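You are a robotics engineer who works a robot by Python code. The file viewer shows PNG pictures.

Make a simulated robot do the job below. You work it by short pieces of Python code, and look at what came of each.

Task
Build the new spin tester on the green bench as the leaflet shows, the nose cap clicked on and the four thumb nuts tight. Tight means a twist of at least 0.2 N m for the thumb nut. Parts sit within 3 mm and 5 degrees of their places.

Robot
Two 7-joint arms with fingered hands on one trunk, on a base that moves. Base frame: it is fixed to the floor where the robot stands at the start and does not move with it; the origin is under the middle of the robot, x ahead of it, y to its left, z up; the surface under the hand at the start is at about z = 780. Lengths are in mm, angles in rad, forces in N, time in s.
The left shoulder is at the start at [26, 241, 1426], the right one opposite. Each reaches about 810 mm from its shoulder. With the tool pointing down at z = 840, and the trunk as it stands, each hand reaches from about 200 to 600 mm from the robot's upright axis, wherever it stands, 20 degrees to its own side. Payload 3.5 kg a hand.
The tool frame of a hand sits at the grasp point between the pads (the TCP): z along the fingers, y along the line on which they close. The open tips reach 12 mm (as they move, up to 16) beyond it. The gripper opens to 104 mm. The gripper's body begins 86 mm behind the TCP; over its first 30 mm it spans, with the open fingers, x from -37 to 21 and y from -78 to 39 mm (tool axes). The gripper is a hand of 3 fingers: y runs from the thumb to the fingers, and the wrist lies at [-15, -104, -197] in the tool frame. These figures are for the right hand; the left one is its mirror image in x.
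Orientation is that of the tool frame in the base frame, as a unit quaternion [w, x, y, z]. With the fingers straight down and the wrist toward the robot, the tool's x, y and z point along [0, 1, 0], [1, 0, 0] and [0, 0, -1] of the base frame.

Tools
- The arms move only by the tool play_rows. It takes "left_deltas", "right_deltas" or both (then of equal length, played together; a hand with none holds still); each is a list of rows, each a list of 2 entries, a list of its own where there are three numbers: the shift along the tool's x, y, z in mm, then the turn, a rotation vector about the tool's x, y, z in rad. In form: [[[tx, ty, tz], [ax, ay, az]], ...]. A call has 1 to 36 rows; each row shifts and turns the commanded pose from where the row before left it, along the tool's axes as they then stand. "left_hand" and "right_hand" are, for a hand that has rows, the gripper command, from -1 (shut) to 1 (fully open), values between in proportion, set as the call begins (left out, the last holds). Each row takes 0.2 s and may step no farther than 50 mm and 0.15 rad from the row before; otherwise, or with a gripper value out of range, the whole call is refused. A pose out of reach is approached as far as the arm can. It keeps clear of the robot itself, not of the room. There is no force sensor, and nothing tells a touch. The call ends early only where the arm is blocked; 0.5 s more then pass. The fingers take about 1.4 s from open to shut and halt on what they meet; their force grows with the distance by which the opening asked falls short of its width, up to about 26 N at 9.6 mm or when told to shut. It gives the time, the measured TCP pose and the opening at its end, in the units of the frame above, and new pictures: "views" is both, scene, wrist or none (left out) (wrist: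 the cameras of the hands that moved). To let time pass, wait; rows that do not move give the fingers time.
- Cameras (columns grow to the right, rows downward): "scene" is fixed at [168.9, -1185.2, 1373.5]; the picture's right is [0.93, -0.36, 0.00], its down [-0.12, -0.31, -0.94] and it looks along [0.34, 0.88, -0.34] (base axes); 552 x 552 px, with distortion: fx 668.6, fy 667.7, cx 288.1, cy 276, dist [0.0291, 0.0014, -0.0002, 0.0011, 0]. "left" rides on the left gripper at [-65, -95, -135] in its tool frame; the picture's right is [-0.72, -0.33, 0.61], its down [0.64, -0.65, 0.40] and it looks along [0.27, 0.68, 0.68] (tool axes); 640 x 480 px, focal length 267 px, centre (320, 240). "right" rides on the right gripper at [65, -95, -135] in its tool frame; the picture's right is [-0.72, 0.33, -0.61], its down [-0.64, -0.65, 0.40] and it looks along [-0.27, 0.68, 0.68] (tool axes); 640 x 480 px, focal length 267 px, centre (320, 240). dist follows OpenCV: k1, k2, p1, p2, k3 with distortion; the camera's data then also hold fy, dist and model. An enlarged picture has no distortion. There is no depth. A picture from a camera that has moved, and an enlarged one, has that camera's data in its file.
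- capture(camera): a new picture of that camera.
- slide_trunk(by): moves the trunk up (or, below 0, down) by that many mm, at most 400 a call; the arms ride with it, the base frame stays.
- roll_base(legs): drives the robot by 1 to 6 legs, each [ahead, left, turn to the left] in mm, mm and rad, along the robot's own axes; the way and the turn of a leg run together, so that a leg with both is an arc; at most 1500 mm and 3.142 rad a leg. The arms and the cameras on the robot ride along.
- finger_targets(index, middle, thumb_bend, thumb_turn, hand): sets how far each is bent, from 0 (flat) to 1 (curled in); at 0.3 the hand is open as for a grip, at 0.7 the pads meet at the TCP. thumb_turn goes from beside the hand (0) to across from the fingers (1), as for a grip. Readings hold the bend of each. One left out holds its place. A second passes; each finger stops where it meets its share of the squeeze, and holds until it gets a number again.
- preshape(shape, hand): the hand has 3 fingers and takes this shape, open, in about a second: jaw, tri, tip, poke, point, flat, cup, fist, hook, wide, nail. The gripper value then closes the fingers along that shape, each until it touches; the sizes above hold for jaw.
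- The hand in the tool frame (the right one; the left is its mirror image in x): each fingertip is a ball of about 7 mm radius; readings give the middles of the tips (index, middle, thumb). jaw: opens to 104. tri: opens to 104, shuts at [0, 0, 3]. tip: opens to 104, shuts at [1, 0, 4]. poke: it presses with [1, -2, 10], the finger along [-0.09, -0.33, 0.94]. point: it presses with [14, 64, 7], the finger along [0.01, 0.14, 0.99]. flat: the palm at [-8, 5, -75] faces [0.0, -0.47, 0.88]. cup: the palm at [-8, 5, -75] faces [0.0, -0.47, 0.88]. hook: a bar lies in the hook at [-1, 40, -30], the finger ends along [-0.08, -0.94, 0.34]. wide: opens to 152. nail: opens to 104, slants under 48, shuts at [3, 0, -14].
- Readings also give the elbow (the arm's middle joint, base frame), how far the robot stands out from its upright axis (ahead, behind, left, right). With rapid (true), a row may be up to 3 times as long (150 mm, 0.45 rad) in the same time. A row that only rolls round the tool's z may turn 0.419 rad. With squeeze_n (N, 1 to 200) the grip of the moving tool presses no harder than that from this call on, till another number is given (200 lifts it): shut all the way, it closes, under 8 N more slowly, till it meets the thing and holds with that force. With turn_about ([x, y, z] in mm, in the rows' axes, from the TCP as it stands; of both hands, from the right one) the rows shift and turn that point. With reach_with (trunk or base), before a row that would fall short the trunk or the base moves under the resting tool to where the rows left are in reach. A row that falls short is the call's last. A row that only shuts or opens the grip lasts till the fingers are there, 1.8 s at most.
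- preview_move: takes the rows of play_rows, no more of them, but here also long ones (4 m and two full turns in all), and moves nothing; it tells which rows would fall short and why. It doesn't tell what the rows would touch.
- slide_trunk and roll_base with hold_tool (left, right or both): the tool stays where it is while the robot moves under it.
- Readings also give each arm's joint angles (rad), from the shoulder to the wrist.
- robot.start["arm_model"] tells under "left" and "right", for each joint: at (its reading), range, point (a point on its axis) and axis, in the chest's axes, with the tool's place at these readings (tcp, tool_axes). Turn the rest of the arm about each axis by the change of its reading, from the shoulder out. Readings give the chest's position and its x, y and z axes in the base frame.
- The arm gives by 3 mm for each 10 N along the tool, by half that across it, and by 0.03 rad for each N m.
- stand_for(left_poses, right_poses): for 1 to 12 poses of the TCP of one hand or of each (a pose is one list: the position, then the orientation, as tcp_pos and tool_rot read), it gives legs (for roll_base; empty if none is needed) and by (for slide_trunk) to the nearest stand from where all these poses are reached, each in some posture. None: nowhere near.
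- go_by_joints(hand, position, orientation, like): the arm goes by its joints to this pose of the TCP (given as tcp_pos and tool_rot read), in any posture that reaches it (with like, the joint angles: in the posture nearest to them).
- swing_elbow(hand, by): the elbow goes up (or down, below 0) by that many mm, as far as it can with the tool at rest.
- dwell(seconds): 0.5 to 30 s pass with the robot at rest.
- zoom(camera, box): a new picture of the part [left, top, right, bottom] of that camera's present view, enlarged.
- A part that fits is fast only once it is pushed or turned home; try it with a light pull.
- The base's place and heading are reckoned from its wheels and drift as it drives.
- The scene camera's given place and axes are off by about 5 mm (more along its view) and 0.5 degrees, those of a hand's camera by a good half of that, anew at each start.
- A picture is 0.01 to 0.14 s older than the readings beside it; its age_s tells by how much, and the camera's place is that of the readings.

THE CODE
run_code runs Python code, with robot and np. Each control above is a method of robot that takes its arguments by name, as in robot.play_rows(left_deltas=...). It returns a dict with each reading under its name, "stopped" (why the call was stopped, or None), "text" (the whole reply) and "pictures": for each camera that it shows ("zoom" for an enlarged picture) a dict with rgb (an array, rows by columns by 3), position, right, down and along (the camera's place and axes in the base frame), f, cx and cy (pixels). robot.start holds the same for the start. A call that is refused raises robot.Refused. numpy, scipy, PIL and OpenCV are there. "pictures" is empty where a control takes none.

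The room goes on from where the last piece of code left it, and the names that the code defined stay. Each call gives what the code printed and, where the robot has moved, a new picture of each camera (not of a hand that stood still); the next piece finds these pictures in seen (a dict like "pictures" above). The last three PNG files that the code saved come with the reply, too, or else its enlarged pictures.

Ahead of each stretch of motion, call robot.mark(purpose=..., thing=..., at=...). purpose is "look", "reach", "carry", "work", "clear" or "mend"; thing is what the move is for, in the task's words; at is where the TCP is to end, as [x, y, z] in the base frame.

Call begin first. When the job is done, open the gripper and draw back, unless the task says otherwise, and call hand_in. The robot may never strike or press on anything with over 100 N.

Request:
begin()

```text
The code runs in /workdir/runs/start0.
clock: 0.0
left_tcp_pos: [275.7, 350.8, 1001.8]
left_tool_rot: [0.0, 0.707, 0.707, 0.0]
left_width: 103.5
left_shape: jaw
left_bend: [0.3, 0.3, 0.3, 0.97]
left_fingertips: [[-6.1, 57.7, 3.2], [11.4, 59.2, 4.8], [0.8, -58.6, 1.9]]
left_joint angles: [-0.677, 0.703, 0.161, 2.276, 0.387, -0.927, 0.422]
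left_elbow: [-96.3, 436.4, 1233.7]
right_tcp_pos: [340.6, 67.2, 1041.2]
right_tool_rot: [0.0, 0.708, 0.707, 0.0]
right_width: 103.5
right_shape: jaw
right_bend: [0.3, 0.3, 0.3, 0.97]
right_fingertips: [[6.4, 58.5, 2.6], [-11.1, 59.5, 4.3], [0.1, -59.4, 2.0]]
right_joint angles: [0.333, -0.082, -1.096, 1.798, -0.332, -1.707, 1.021]
right_elbow: [131.5, -191.6, 1147.3]
trunk travel left (down, up): [-521.0, 233.0]
robot x, y, heading: [-1.7, 0.9, 0.001]
stands out: [416.0, 240.0, 513.0, 299.0]
chest position: [5.1, 1.4, 1426.7]
chest axes: [[0.9998, 0.0, -0.0176], [0.0, 1.0, 0.0], [0.0176, 0.0, 0.9998]]
at 0 s; pictures: scene, right, left
```

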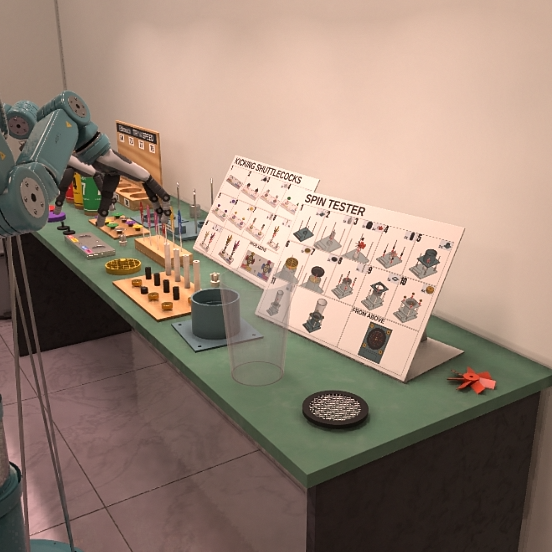

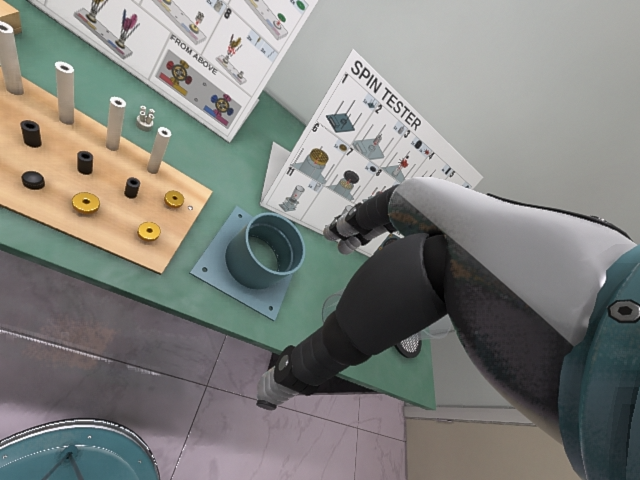

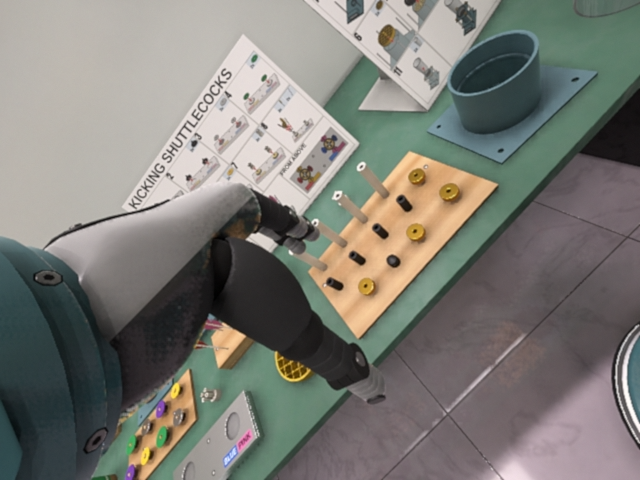

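```python
from PIL import Image
print(robot.start.keys())
print(robot.start['arm_model'])
def save(p,name):
    Image.fromarray(np.asarray(p['rgb']).astype(np.uint8)).save(name)
r=robot.zoom(camera='scene',box=[250,180,470,400]); print(r['pictures'].keys(), r['pictures']['zoom']['rgb'].shape); save(r['pictures']['zoom'],'a.png')
r=robot.zoom(camera='scene',box=[60,130,280,350]); save(r['pictures']['zoom'],'b.png')
r=robot.zoom(camera='scene',box=[280,280,552,552]); save(r['pictures']['zoom'],'c.png')
print({k:(v if k!='rgb' else 0) for k,v in r['pictures']['zoom'].items()})
print({k:(v if k!='rgb' else 0) for k,v in robot.start['pictures']['scene'].items()})
```

```text
dict_keys(['stopped', 'text', 'clock', 'left_tcp_pos', 'left_tool_rot', 'left_width', 'left_shape', 'left_bend', 'left_fingertips', 'left_joint angles', 'left_elbow', 'right_tcp_pos', 'right_tool_rot', 'right_width', 'right_shape', 'right_bend', 'right_fingertips', 'right_joint angles', 'right_elbow', 'trunk travel left (down, up)', 'robot x, y, heading', 'stands out', 'chest position', 'chest axes', 'pictures', 'arm_model'])
{'left': {'at': [-0.67736, 0.70424, 0.16074, 2.27661, 0.38659, -0.92625, 0.42167], 'range': [[-1.15192, 2.96706], [-0.40143, 2.56563], [-2.56563, 2.56563], [0.03491, 2.51327], [-2.86234, 2.86234], [-2.00713, 2.00713], [-3.00197, 3.00197]], 'point': [[20.0, 173.5, 0.0], [20.0, 240.5, 0.0], [-23.2, 299.1, -53.7], [-100.1, 439.3, -194.6], [-10.8, 426.6, -219.7], [168.0, 364.6, -224.3], [201.9, 364.6, -267.7]], 'axis': [[0.0, -1.0, 0.0], [0.7792, 0.0, -0.6268], [0.4777, -0.6474, 0.5939], [-0.2759, -0.7523, -0.5982], [-0.9446, 0.3272, 0.0242], [-0.3225, -0.9124, -0.2521], [-0.6159, 0.0, 0.7879]], 'slides': [False, False, False, False, False, False, False], 'tcp': [275.9, 349.5, -419.7],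 'tool_axes': [[0.0, 1.0, 0.0], [0.9998, 0.0, 0.0177], [0.0177, 0.0, -0.9998]]}, 'right': {'at': [0.33371, -0.08221, -1.09537, 1.79786, -0.33214, -1.70641, 1.02049], 'range': [[-1.15192, 2.96706], [-0.40143, 2.56563], [-2.56563, 2.56563], [0.03491, 2.51327], [-2.86234, 2.86234], [-2.00713, 2.00713], [-3.00197, 3.00197]], 'point': [[20.0, -173.5, 0.0], [20.0, -240.5, 0.0], [49.5, -233.1, -85.2], [130.2, -190.3, -277.7], [170.9, -107.0, -264.8], [232.3, 53.0, -184.3], [266.2, 53.0, -227.6]], 'axis': [[0.0, -1.0, 0.0], [-0.9448, 0.0, -0.3275], [0.3264, 0.0822, -0.9417], [0.8524, -0.4562, 0.2556], [0.3246, 0.8449, 0.4253], [0.6721, -0.5224, 0.5248], [0.6155, 0.0001, -0.7881]], 'slides': [False, False, False, False, False, False, False], 'tcp': [340.2, 68.1, -379.7], 'tool_axes': [[-0.0006, 1.0, -0.0003], [0.9999, 0.0006, 0.0173], [0.0173, -0.0003, -0.9999]]}}
dict_keys(['zoom']) (552, 552, 3)
{'position': array([  168.9, -1185.2,  1373.5]), 'right': array([ 0.9321, -0.3621,  0.    ]), 'down': array([-0.122 , -0.3141, -0.9415]), 'along': array([ 0.341 ,  0.8776, -0.337 ]), 'f': 1361.4, 'cx': 17.1, 'cy': -8.3, 'age_s': 0.105, 'rgb': 0}
{'position': array([  168.9, -1185.2,  1373.5]), 'right': array([ 0.9321, -0.3621,  0.    ]), 'down': array([-0.122 , -0.3141, -0.9415]), 'along': array([ 0.341 ,  0.8776, -0.337 ]), 'f': 668.6, 'cx': 288.1, 'cy': 276.0, 'fy': 667.7, 'dist': array([ 0.0291,  0.0014, -0.0002,  0.0011,  0.    ]), 'model': 'radial', 'age_s': 0.105, 'rgb': 0}
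at 0 s; pictures: a.png, b.png, c.png
```

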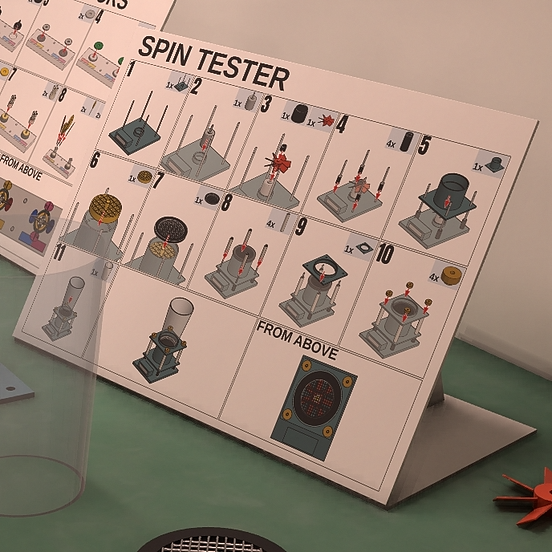

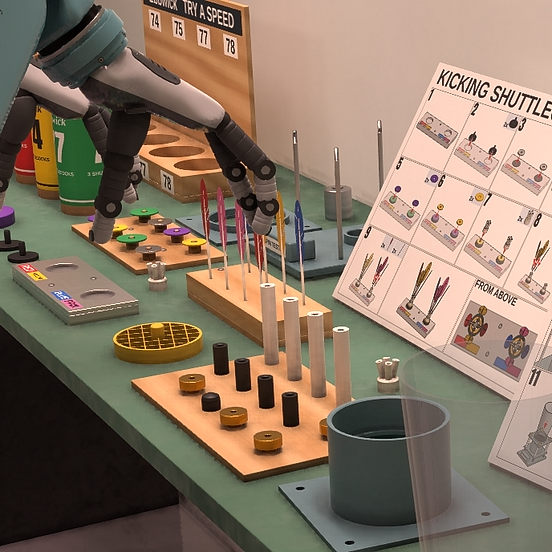

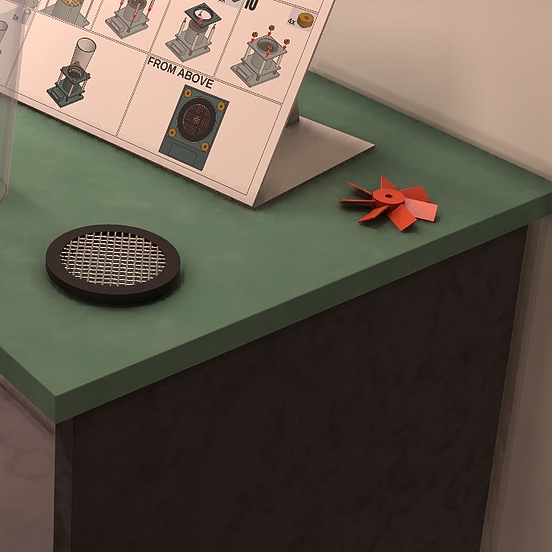

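```python
def Z(cam,box,name=None,scale=1):
    r=robot.zoom(camera=cam,box=[int(b) for b in box]); p=r['pictures']['zoom']
    if name:
        im=Image.fromarray(np.asarray(p['rgb']).astype(np.uint8))
        if scale!=1: im=im.resize((int(im.width*scale),int(im.height*scale)),Image.LANCZOS)
        im.save(name)
    return p
Z('scene',[285,195,375,285],'a.png',1.8)
Z('scene',[365,210,455,300],'b.png',1.8)
Z('scene',[265,235,355,325],'c.png',1.8)
```

```text
at 0 s; pictures: a.png, b.png, c.png
```

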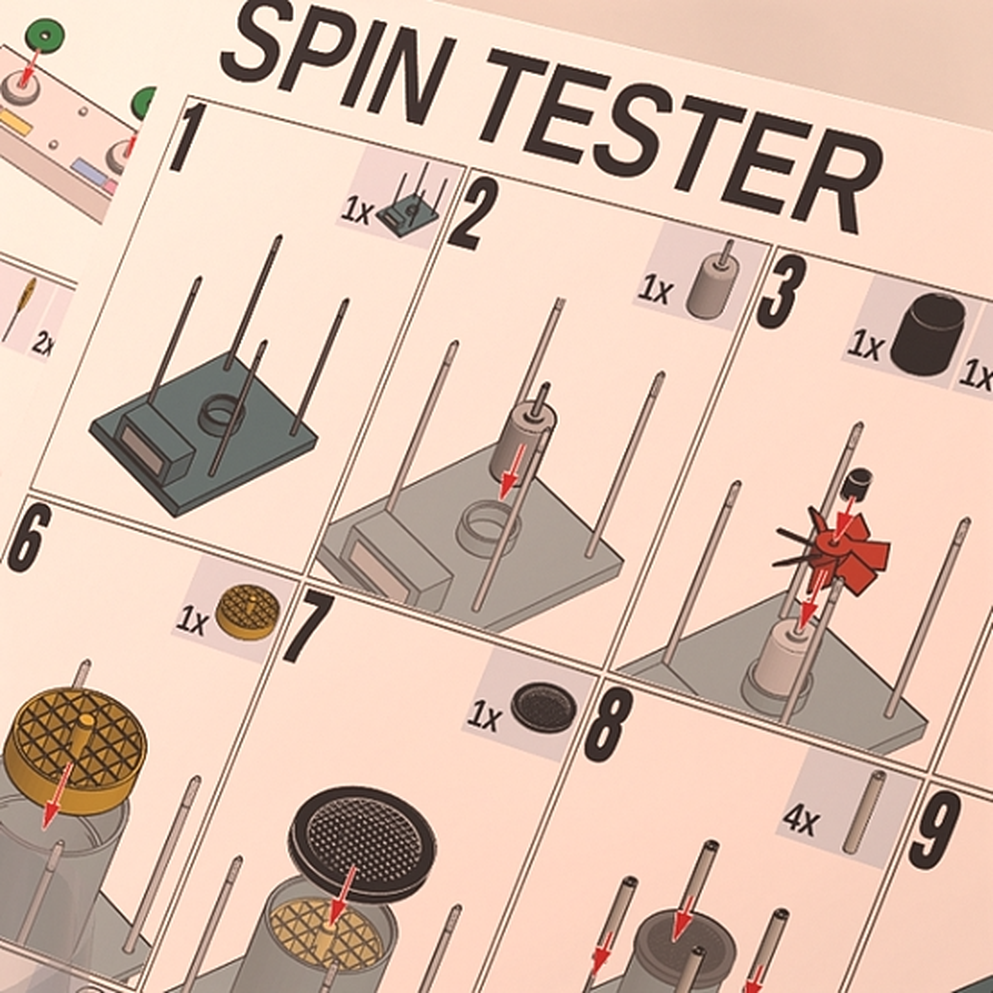

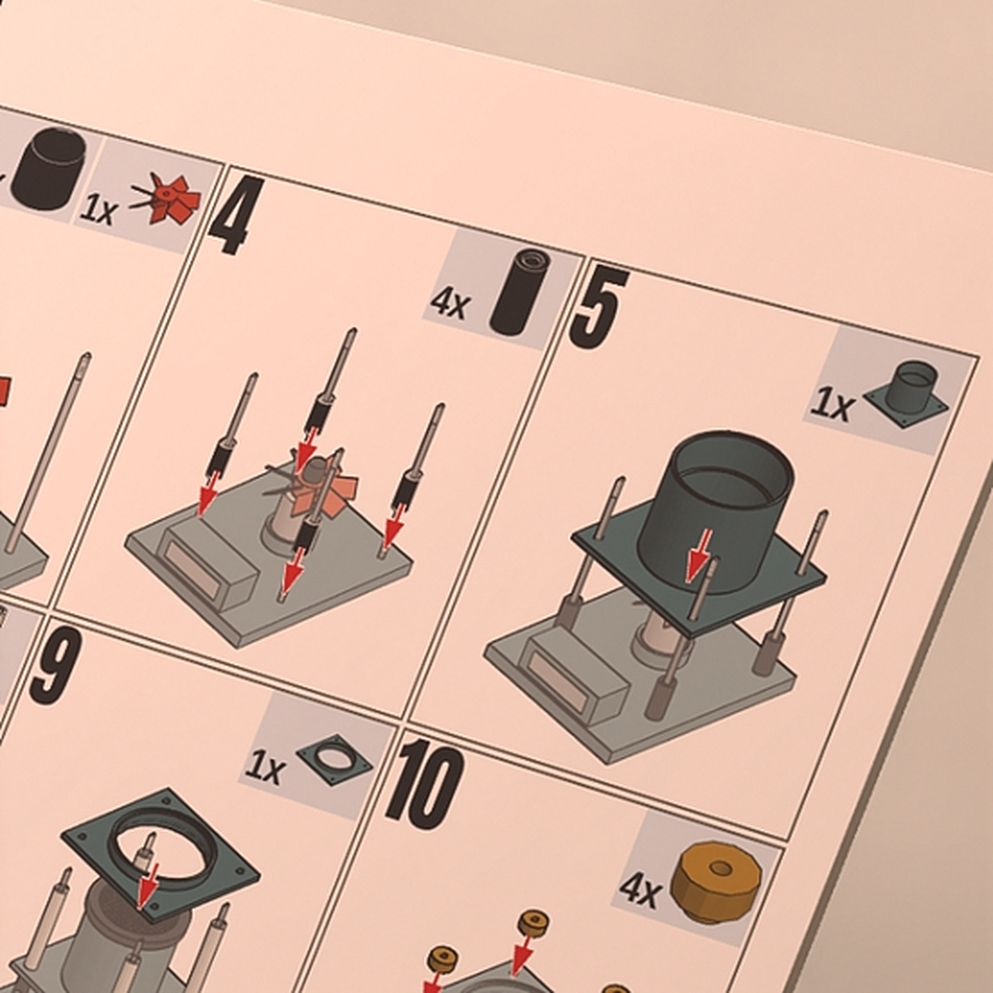

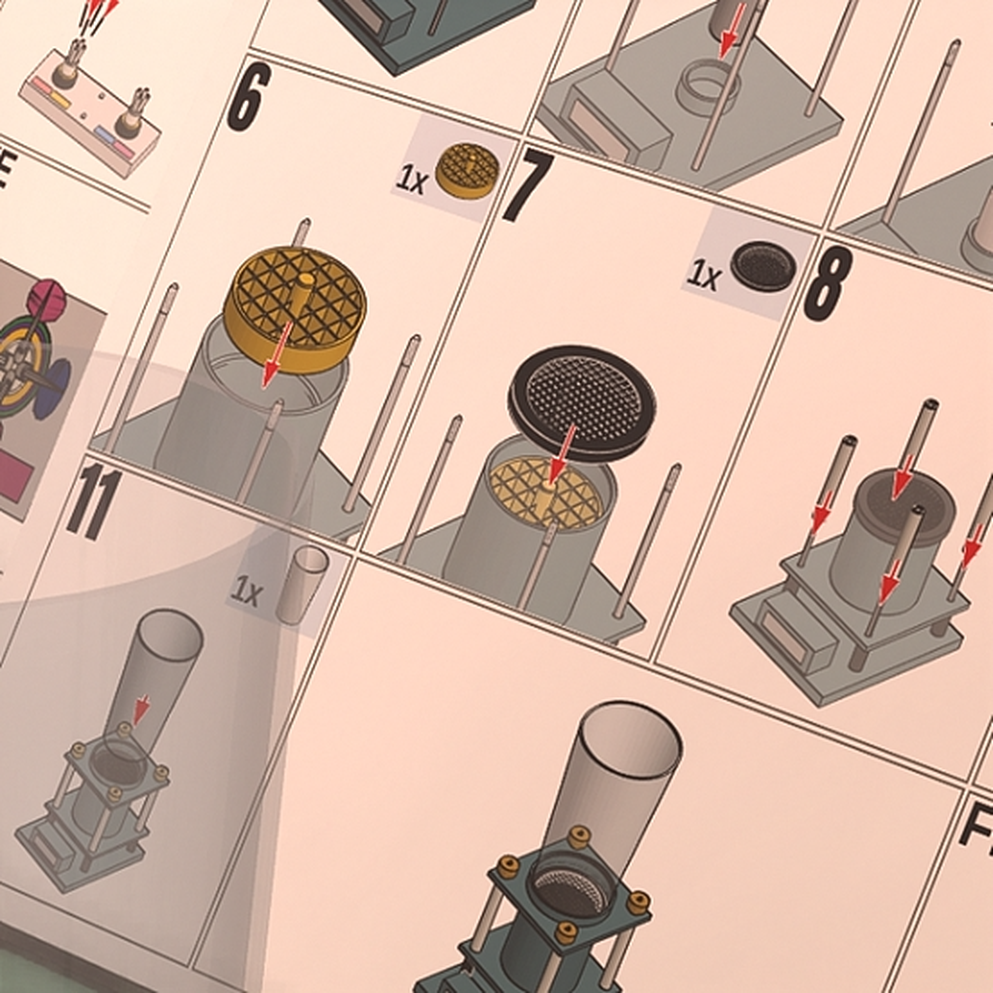

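```python
Z('scene',[350,260,440,350],'a.png',1.8)
Z('scene',[255,270,345,360],'b.png',1.8)
Z('scene',[335,295,425,385],'c.png',1.8)
```

```text
at 0 s; pictures: a.png, b.png, c.png
```

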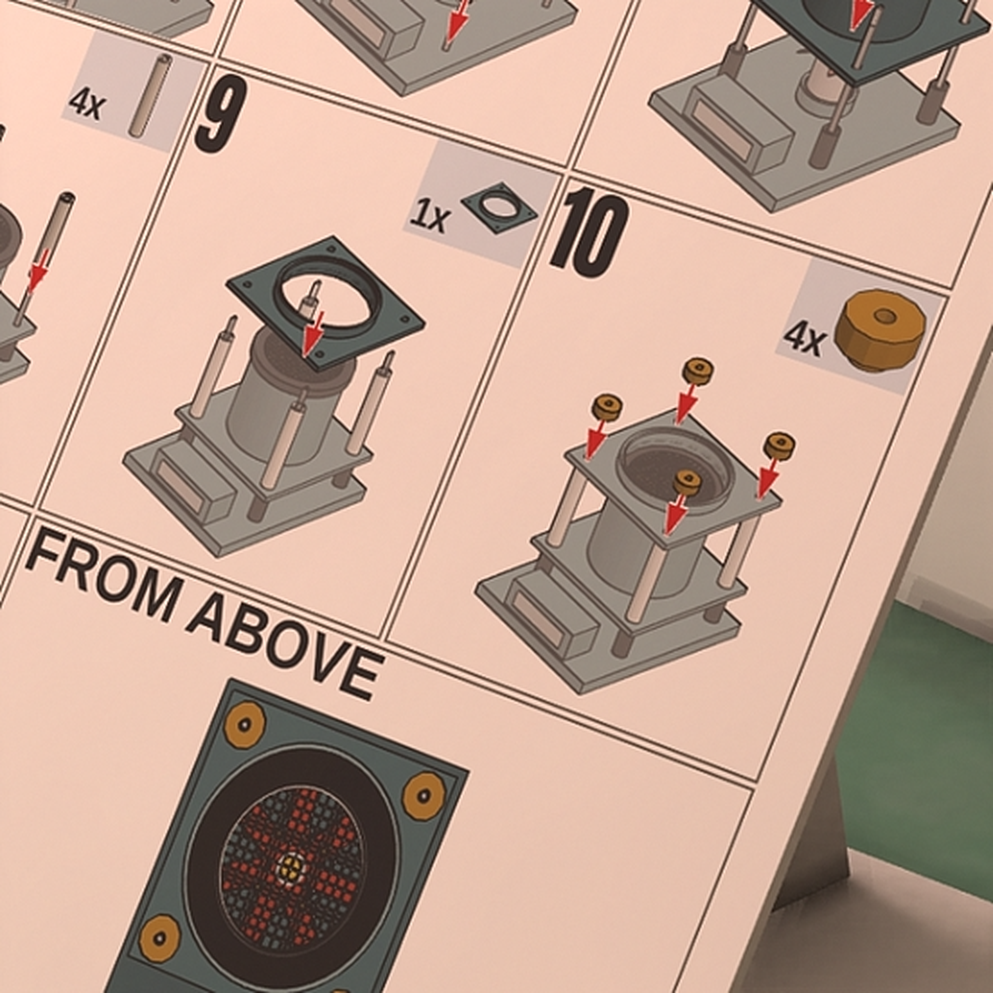

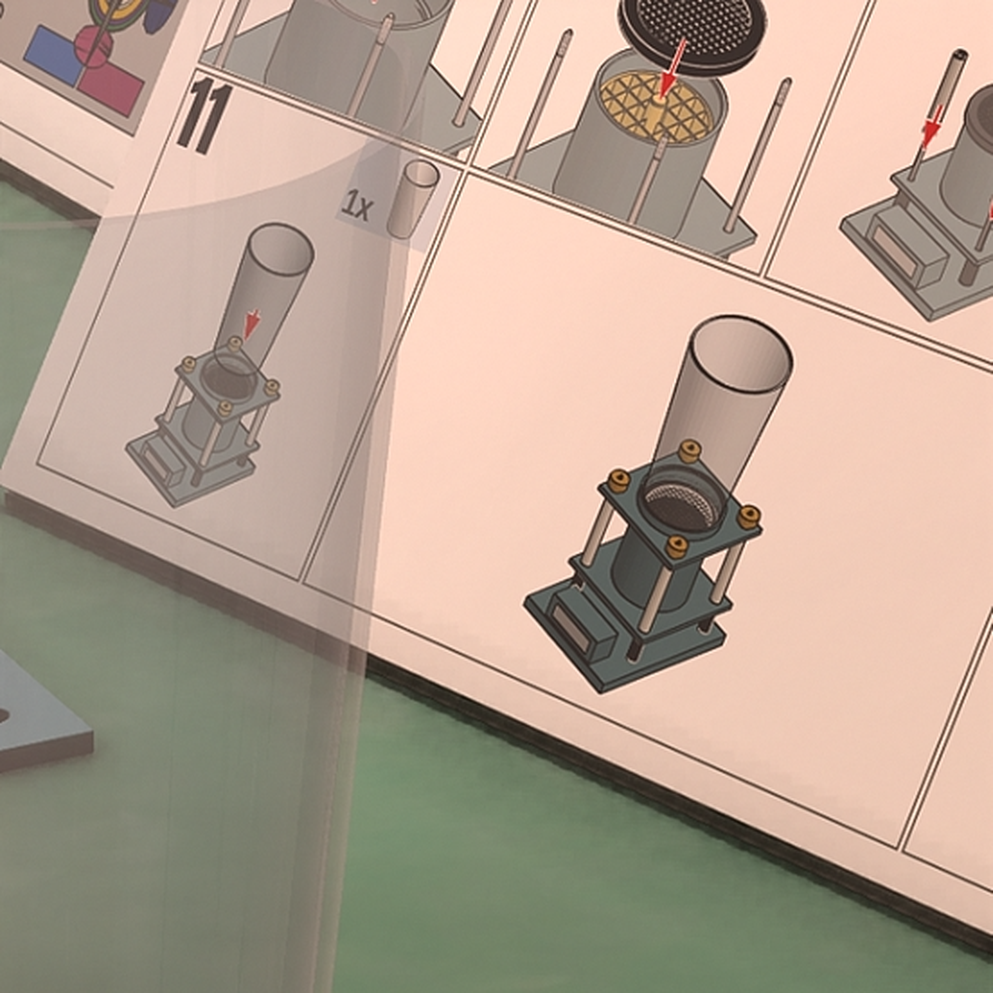

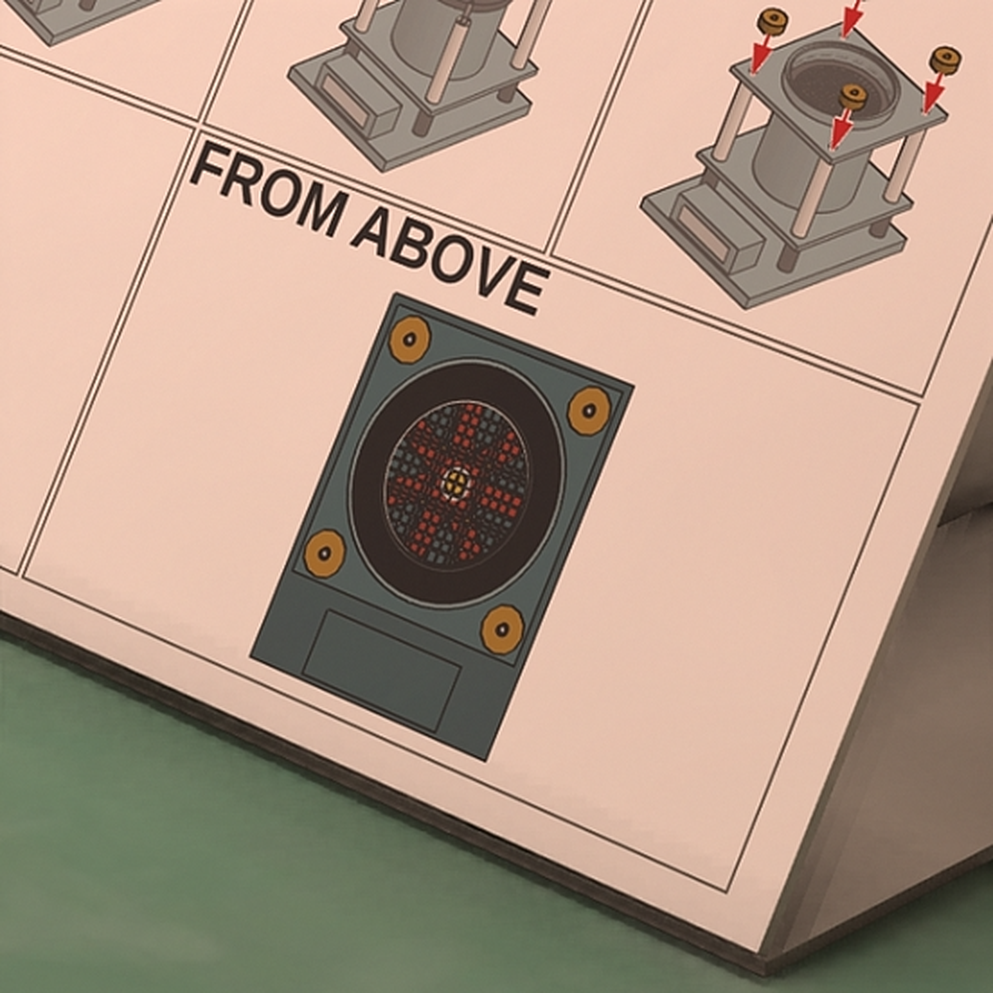

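```python
Z('scene',[130,170,222,262],'a.png',1.8)
Z('scene',[100,235,200,335],'b.png',1.8)
Z('scene',[160,260,310,410],'c.png',1.8)
```

```text
at 0 s; pictures: a.png, b.png, c.png
```

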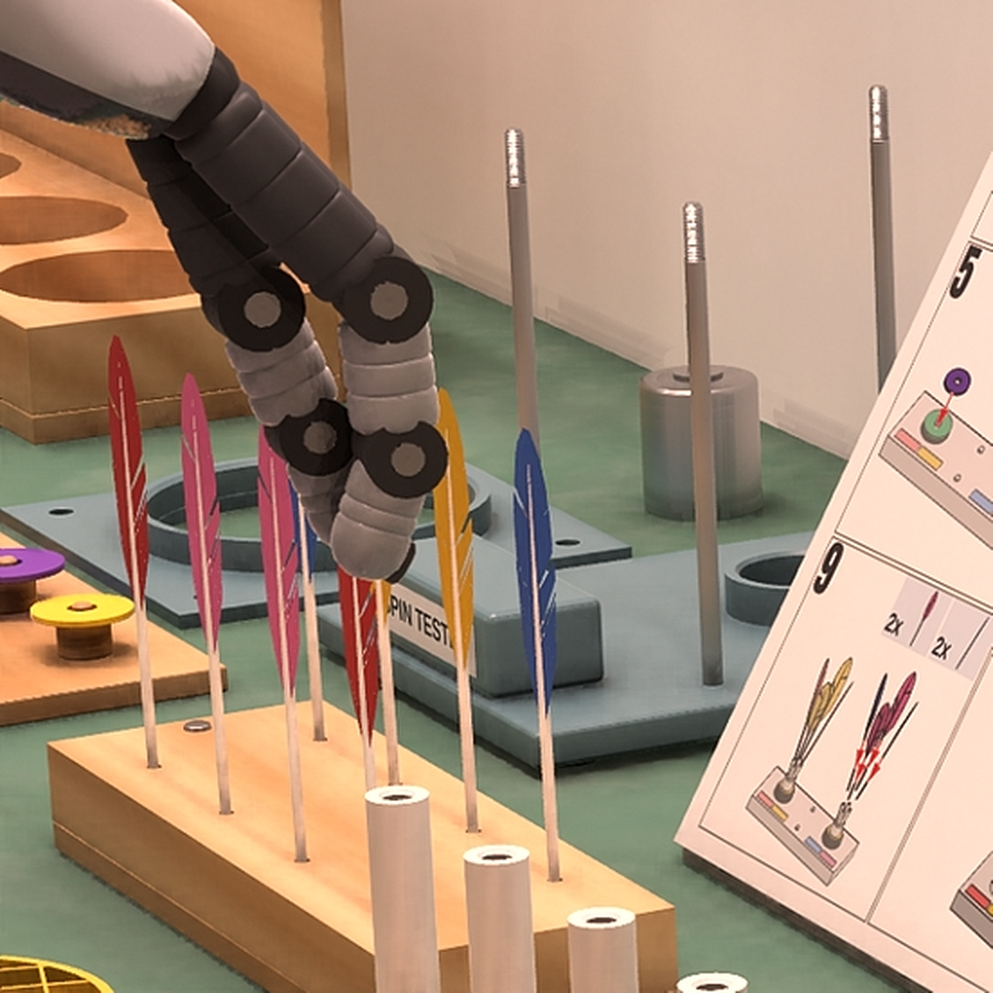

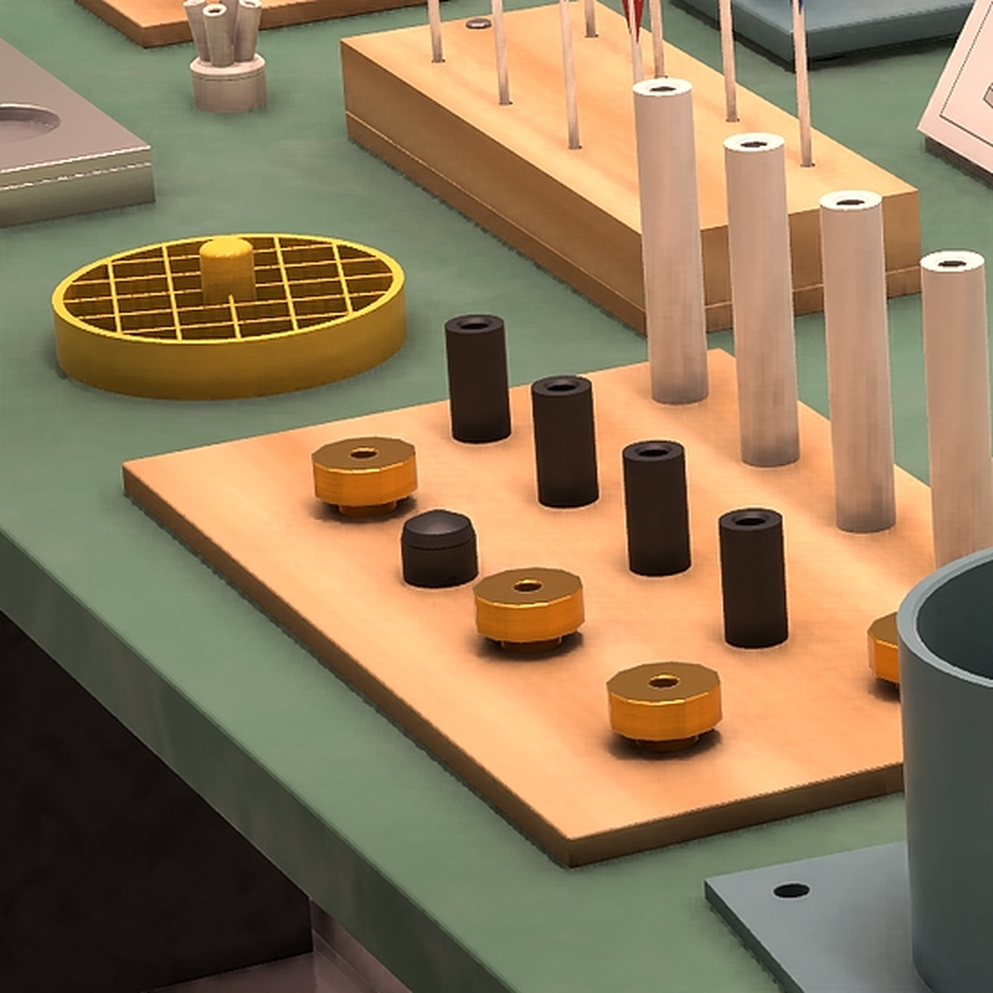

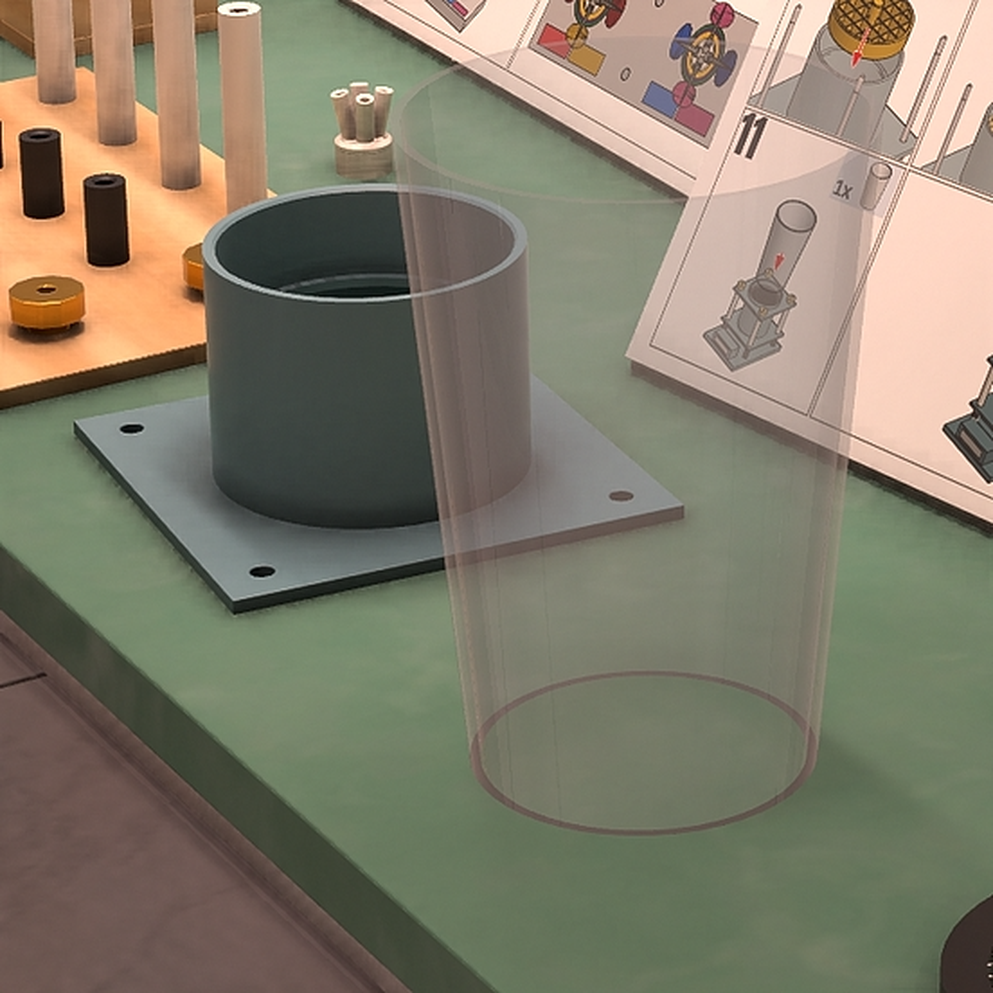

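```python
Z('right',[0,0,320,300],'a.png',1.5)
Z('left',[280,120,520,350],'b.png',1.5)
Z('left',[80,280,340,480],'c.png',1.5)
```

```text
at 0 s; pictures: a.png, b.png, c.png
```

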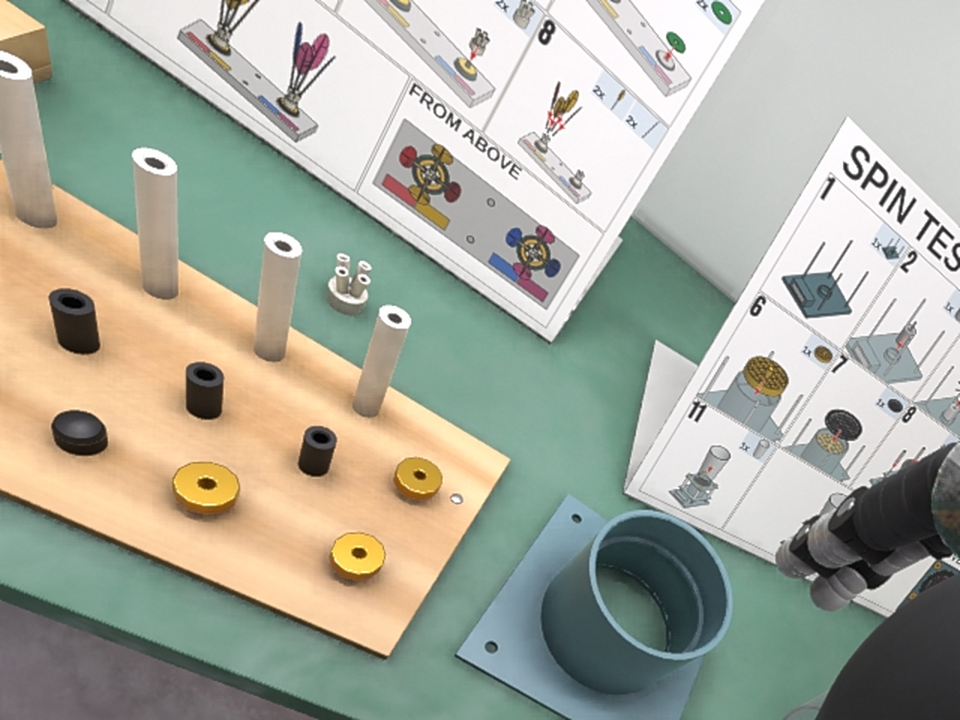

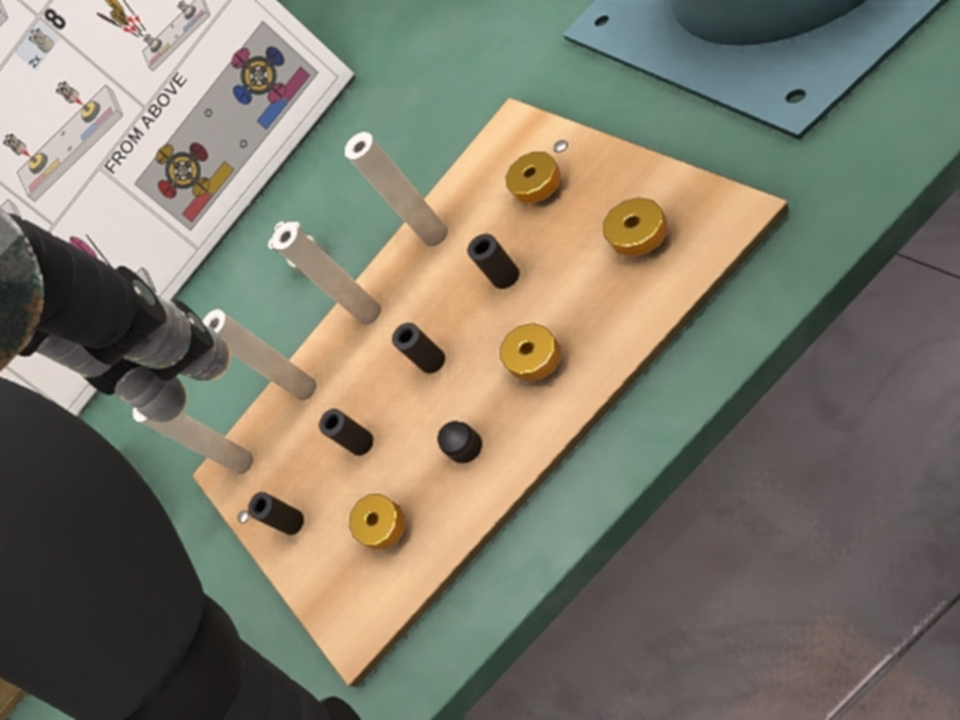

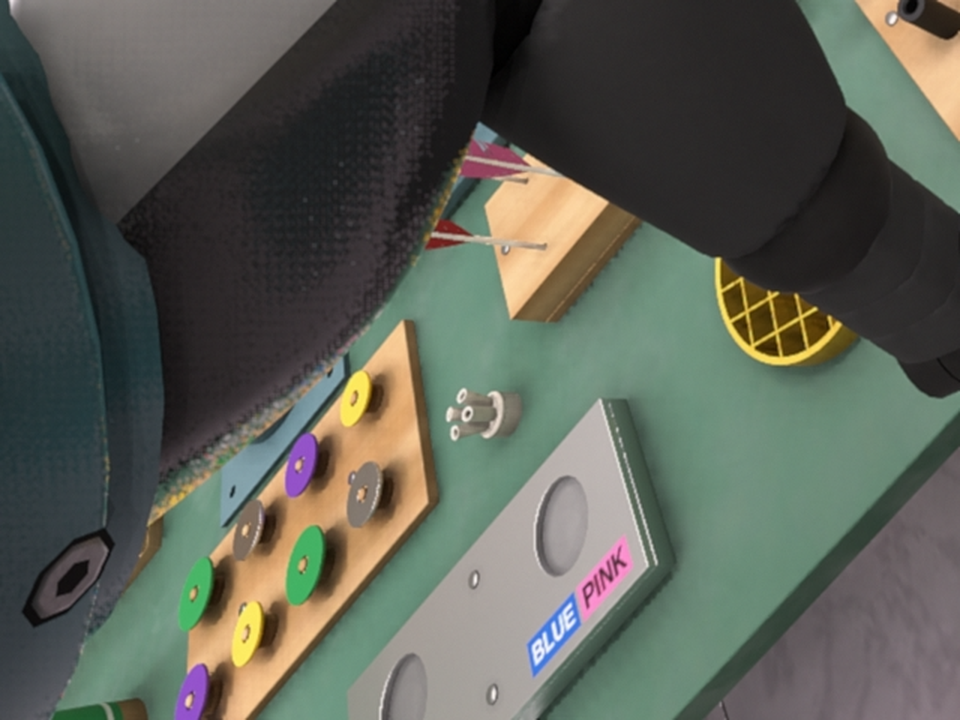

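```python
import cv2
from scipy.spatial.transform import Rotation as Rot
np.set_printoptions(precision=1,suppress=True,linewidth=160)
def ray(p,u,v):
    if 'dist' in p and p.get('dist') is not None:
        K=np.array([[p['f'],0,p['cx']],[0,p.get('fy',p['f']),p['cy']],[0,0,1]])
        x,y=cv2.undistortPoints(np.array([[[u,v]]],float),K,np.array(p['dist']))[0,0]
    else:
        x=(u-p['cx'])/p['f']; y=(v-p['cy'])/p['f']
    d=np.array(p['along'])+x*np.array(p['right'])+y*np.array(p['down'])
    return np.array(p['position'],float),d/np.linalg.norm(d)
def onz(p,u,v,z):
    o,d=ray(p,u,v); return o+d*(z-o[2])/d[2]
def proj(p,X):
    X=np.atleast_2d(np.array(X,float))-np.array(p['position'])
    x=X@np.array(p['right']);y=X@np.array(p['down']);z=X@np.array(p['along'])
    x=x/z;y=y/z
    if p.get('dist') is not None:
        k1,k2,p1,p2,k3=p['dist'];r2=x*x+y*y;c=1+k1*r2+k2*r2**2+k3*r2**3
        x,y=x*c+2*p1*x*y+p2*(r2+2*x*x),y*c+p1*(r2+2*y*y)+2*p2*x*y
    return np.squeeze(np.stack([x*p['f']+p['cx'],y*p.get('fy',p['f'])+p['cy']],-1))
def tri(*obs):
    A=np.zeros((3,3));b=np.zeros(3);rs=[]
    for p,u,v in obs:
        o,d=ray(p,u,v);M=np.eye(3)-np.outer(d,d);A+=M;b+=M@o;rs.append((o,M))
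    X=np.linalg.solve(A,b)
    return X,[round(float(np.linalg.norm(M@(X-o))),1) for o,M in rs]
S0=robot.start['pictures']['scene'];R0=robot.start['pictures']['right'];L0=robot.start['pictures']['left']
sa=Z('scene',[130,170,222,262]);sb=Z('scene',[100,235,200,335]);sc=Z('scene',[160,260,310,410])
ra=Z('right',[0,0,320,300]);lb=Z('left',[280,120,520,350]);lc=Z('left',[80,280,340,480])
for q in (sa,ra,lb,lc): print(q['rgb'].shape,q['f'],q['cx'],q['cy'])
k=1/1.8;m=1/1.5
print('nutA',tri((sb,664*k,682*k),(ra,358*m,553*m),(lb,632*m,221*m)))
print('nutA',tri((ra,358*m,553*m),(lb,632*m,221*m)))
print('nutB',tri((sb,528*k,586*k),(ra,206*m,484*m),(lb,527*m,347*m)))
print('nutB',tri((ra,206*m,484*m),(lb,527*m,347*m)))
print('nutC',tri((sb,364*k,454*k),(lb,372*m,518*m)))
print('nutD',tri((ra,419*m,475*m),(lb,529*m,173*m)))
print('w4',tri((sb,952*k,263*k),(ra,395*m,317*m),(lb,359*m,146*m)))
print('w4',tri((ra,395*m,317*m),(lb,359*m,146*m)))
print('b4',tri((sb,750*k,520*k),(ra,320*m,437*m),(lb,482*m,246*m)))
print('board corner',tri((sb,570*k,838*k),(ra,386*m,654*m),(lb,787*m,201*m)))
print('duct hole',tri((sc,131*k,429*k),(ra,491*m,647*m),(lb,795*m,96*m)))
for n,(p,u,v) in dict(base_corner=(sa,535*k,768*k),rodFR=(sa,712*k,684*k),motor=(sa,702*k,505*k),top=(sa,180*k,628*k),honey=(sb,232*k,345*k),duct=(sc,372*k,470*k),tube=(sc,644*k,753*k),screen=(S0,335,412),fan=(S0,471,385),tablecorner=(S0,307,474),tablecorner2=(S0,552,372),edge=(S0,30,230),leaf1=(S0,404,383),leaf2=(S0,255,314),leaf3=(S0,193,248),leaf4=(S0,464,351)).items():
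    print(n,onz(p,u,v,780))
```

```text
(552, 552, 3) 4008.7 947.4 635.7
(480, 640, 3) 426.7 512.0 384.0
(480, 640, 3) 556.6 153.0 250.4
(480, 640, 3) 640.1 584.0 -96.0
nutA (array([418. , 209.9, 807.1]), [2.9, 3.5, 3.0])
nutA (array([423.7, 209.7, 794.8]), [1.3, 1.3])
nutB (array([400. , 279.1, 808. ]), [2.9, 3.3, 2.6])
nutB (array([404.3, 280.7, 797.2]), [1.3, 1.3])
nutC (array([379.3, 383.4, 809.6]), [1.6, 1.6])
nutD (array([489. , 222.5, 793.3]), [0.9, 0.9])
w4 (array([504.2, 275.6, 875.2]), [3.5, 2.7, 3.3])
w4 (array([512. , 277.2, 865.4]), [0.1, 0.1])
b4 (array([450.3, 263.9, 822.7]), [3.0, 2.9, 2.7])
board corner (array([387.1, 163.4, 792.8]), [2.4, 3.2, 3.0])
duct hole (array([427.4, 124.1, 789.6]), [2.5, 3.8, 3.6])
base_corner [573.3 778.8 780. ]
rodFR [641.4 845.3 780. ]
motor [ 688.9 1051.7  780. ]
top [505.  964.4 780. ]
honey [372.7 568.6 780. ]
duct [499.4  90.5 780. ]
tube [ 519.4 -124.3  780. ]
screen [ 597.2 -299.9  780. ]
fan [ 865.3 -304.   780. ]
tablecorner [ 488.2 -438.4  780. ]
tablecorner2 [1036.1 -316.   780. ]
edge [ 148.7 1077.4  780. ]
leaf1 [ 756.4 -254.4  780. ]
leaf2 [606.4 148.4 780. ]
leaf3 [594.9 694.3 780. ]
leaf4 [ 935.8 -182.6  780. ]
at 0 s; pictures: 020_zoom.png, 021_zoom.png, 022_zoom.png
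```

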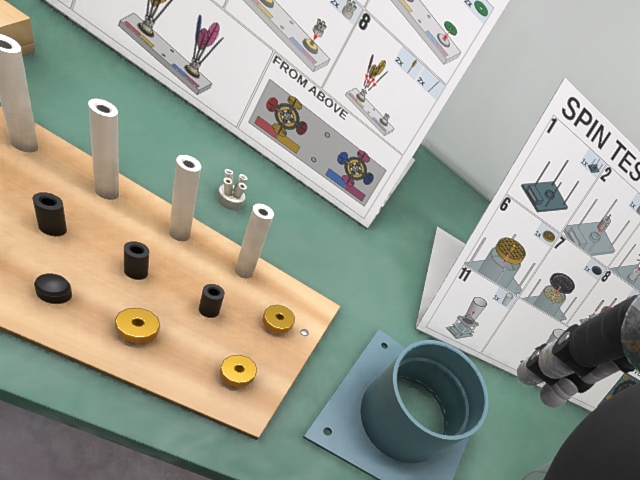

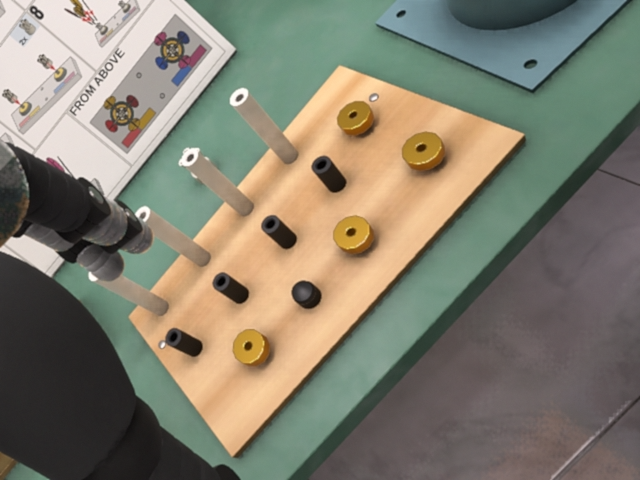

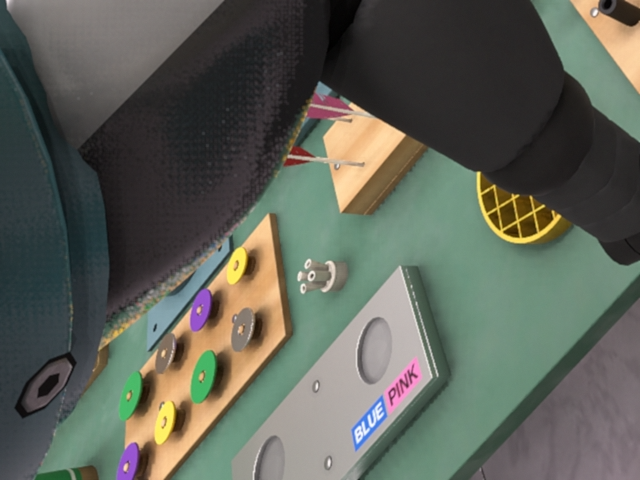

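```python
import time
Z('scene',[0,200,352,552],'a.png',1.6)
Z('scene',[0,90,200,290],'b.png',1.6)
Z('scene',[430,345,510,425],'c.png',1.6)
print(onz(S0,21,356,0),onz(S0,140,330,0))
print(proj(S0,[[0,0,z] for z in (0,200,400,600,780,1000,1200)]))
print(robot.start['text'])
print([a for a in dir(robot) if not a.startswith('_')])
```

```text
[  32.7 1823.1    0. ] [ 584. 1915.    0.]
[[ 12.7 718. ]
 [  0.1 645.7]
 [-13.9 566.7]
 [-29.7 479.9]
 [-45.7 393.7]
 [-68.  276. ]
 [-91.9 154.1]]
clock: 0.0
left_tcp_pos: [275.7, 350.8, 1001.8]
left_tool_rot: [0.0, 0.707, 0.707, 0.0]
left_width: 103.5
left_shape: jaw
left_bend: [0.3, 0.3, 0.3, 0.97]
left_fingertips: [[-6.1, 57.7, 3.2], [11.4, 59.2, 4.8], [0.8, -58.6, 1.9]]
left_joint angles: [-0.677, 0.703, 0.161, 2.276, 0.387, -0.927, 0.422]
left_elbow: [-96.3, 436.4, 1233.7]
right_tcp_pos: [340.6, 67.2, 1041.2]
right_tool_rot: [0.0, 0.708, 0.707, 0.0]
right_width: 103.5
right_shape: jaw
right_bend: [0.3, 0.3, 0.3, 0.97]
right_fingertips: [[6.4, 58.5, 2.6], [-11.1, 59.5, 4.3], [0.1, -59.4, 2.0]]
right_joint angles: [0.333, -0.082, -1.096, 1.798, -0.332, -1.707, 1.021]
right_elbow: [131.5, -191.6, 1147.3]
trunk travel left (down, up): [-521.0, 233.0]
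robot x, y, heading: [-1.7, 0.9, 0.001]
stands out: [416.0, 240.0, 513.0, 299.0]
chest position: [5.1, 1.4, 1426.7]
chest axes: [[0.9998, 0.0, -0.0176], [0.0, 1.0, 0.0], [0.0176, 0.0, 0.9998]]
['Refused', 'start']
at 0 s; pictures: a.png, b.png, c.png
```

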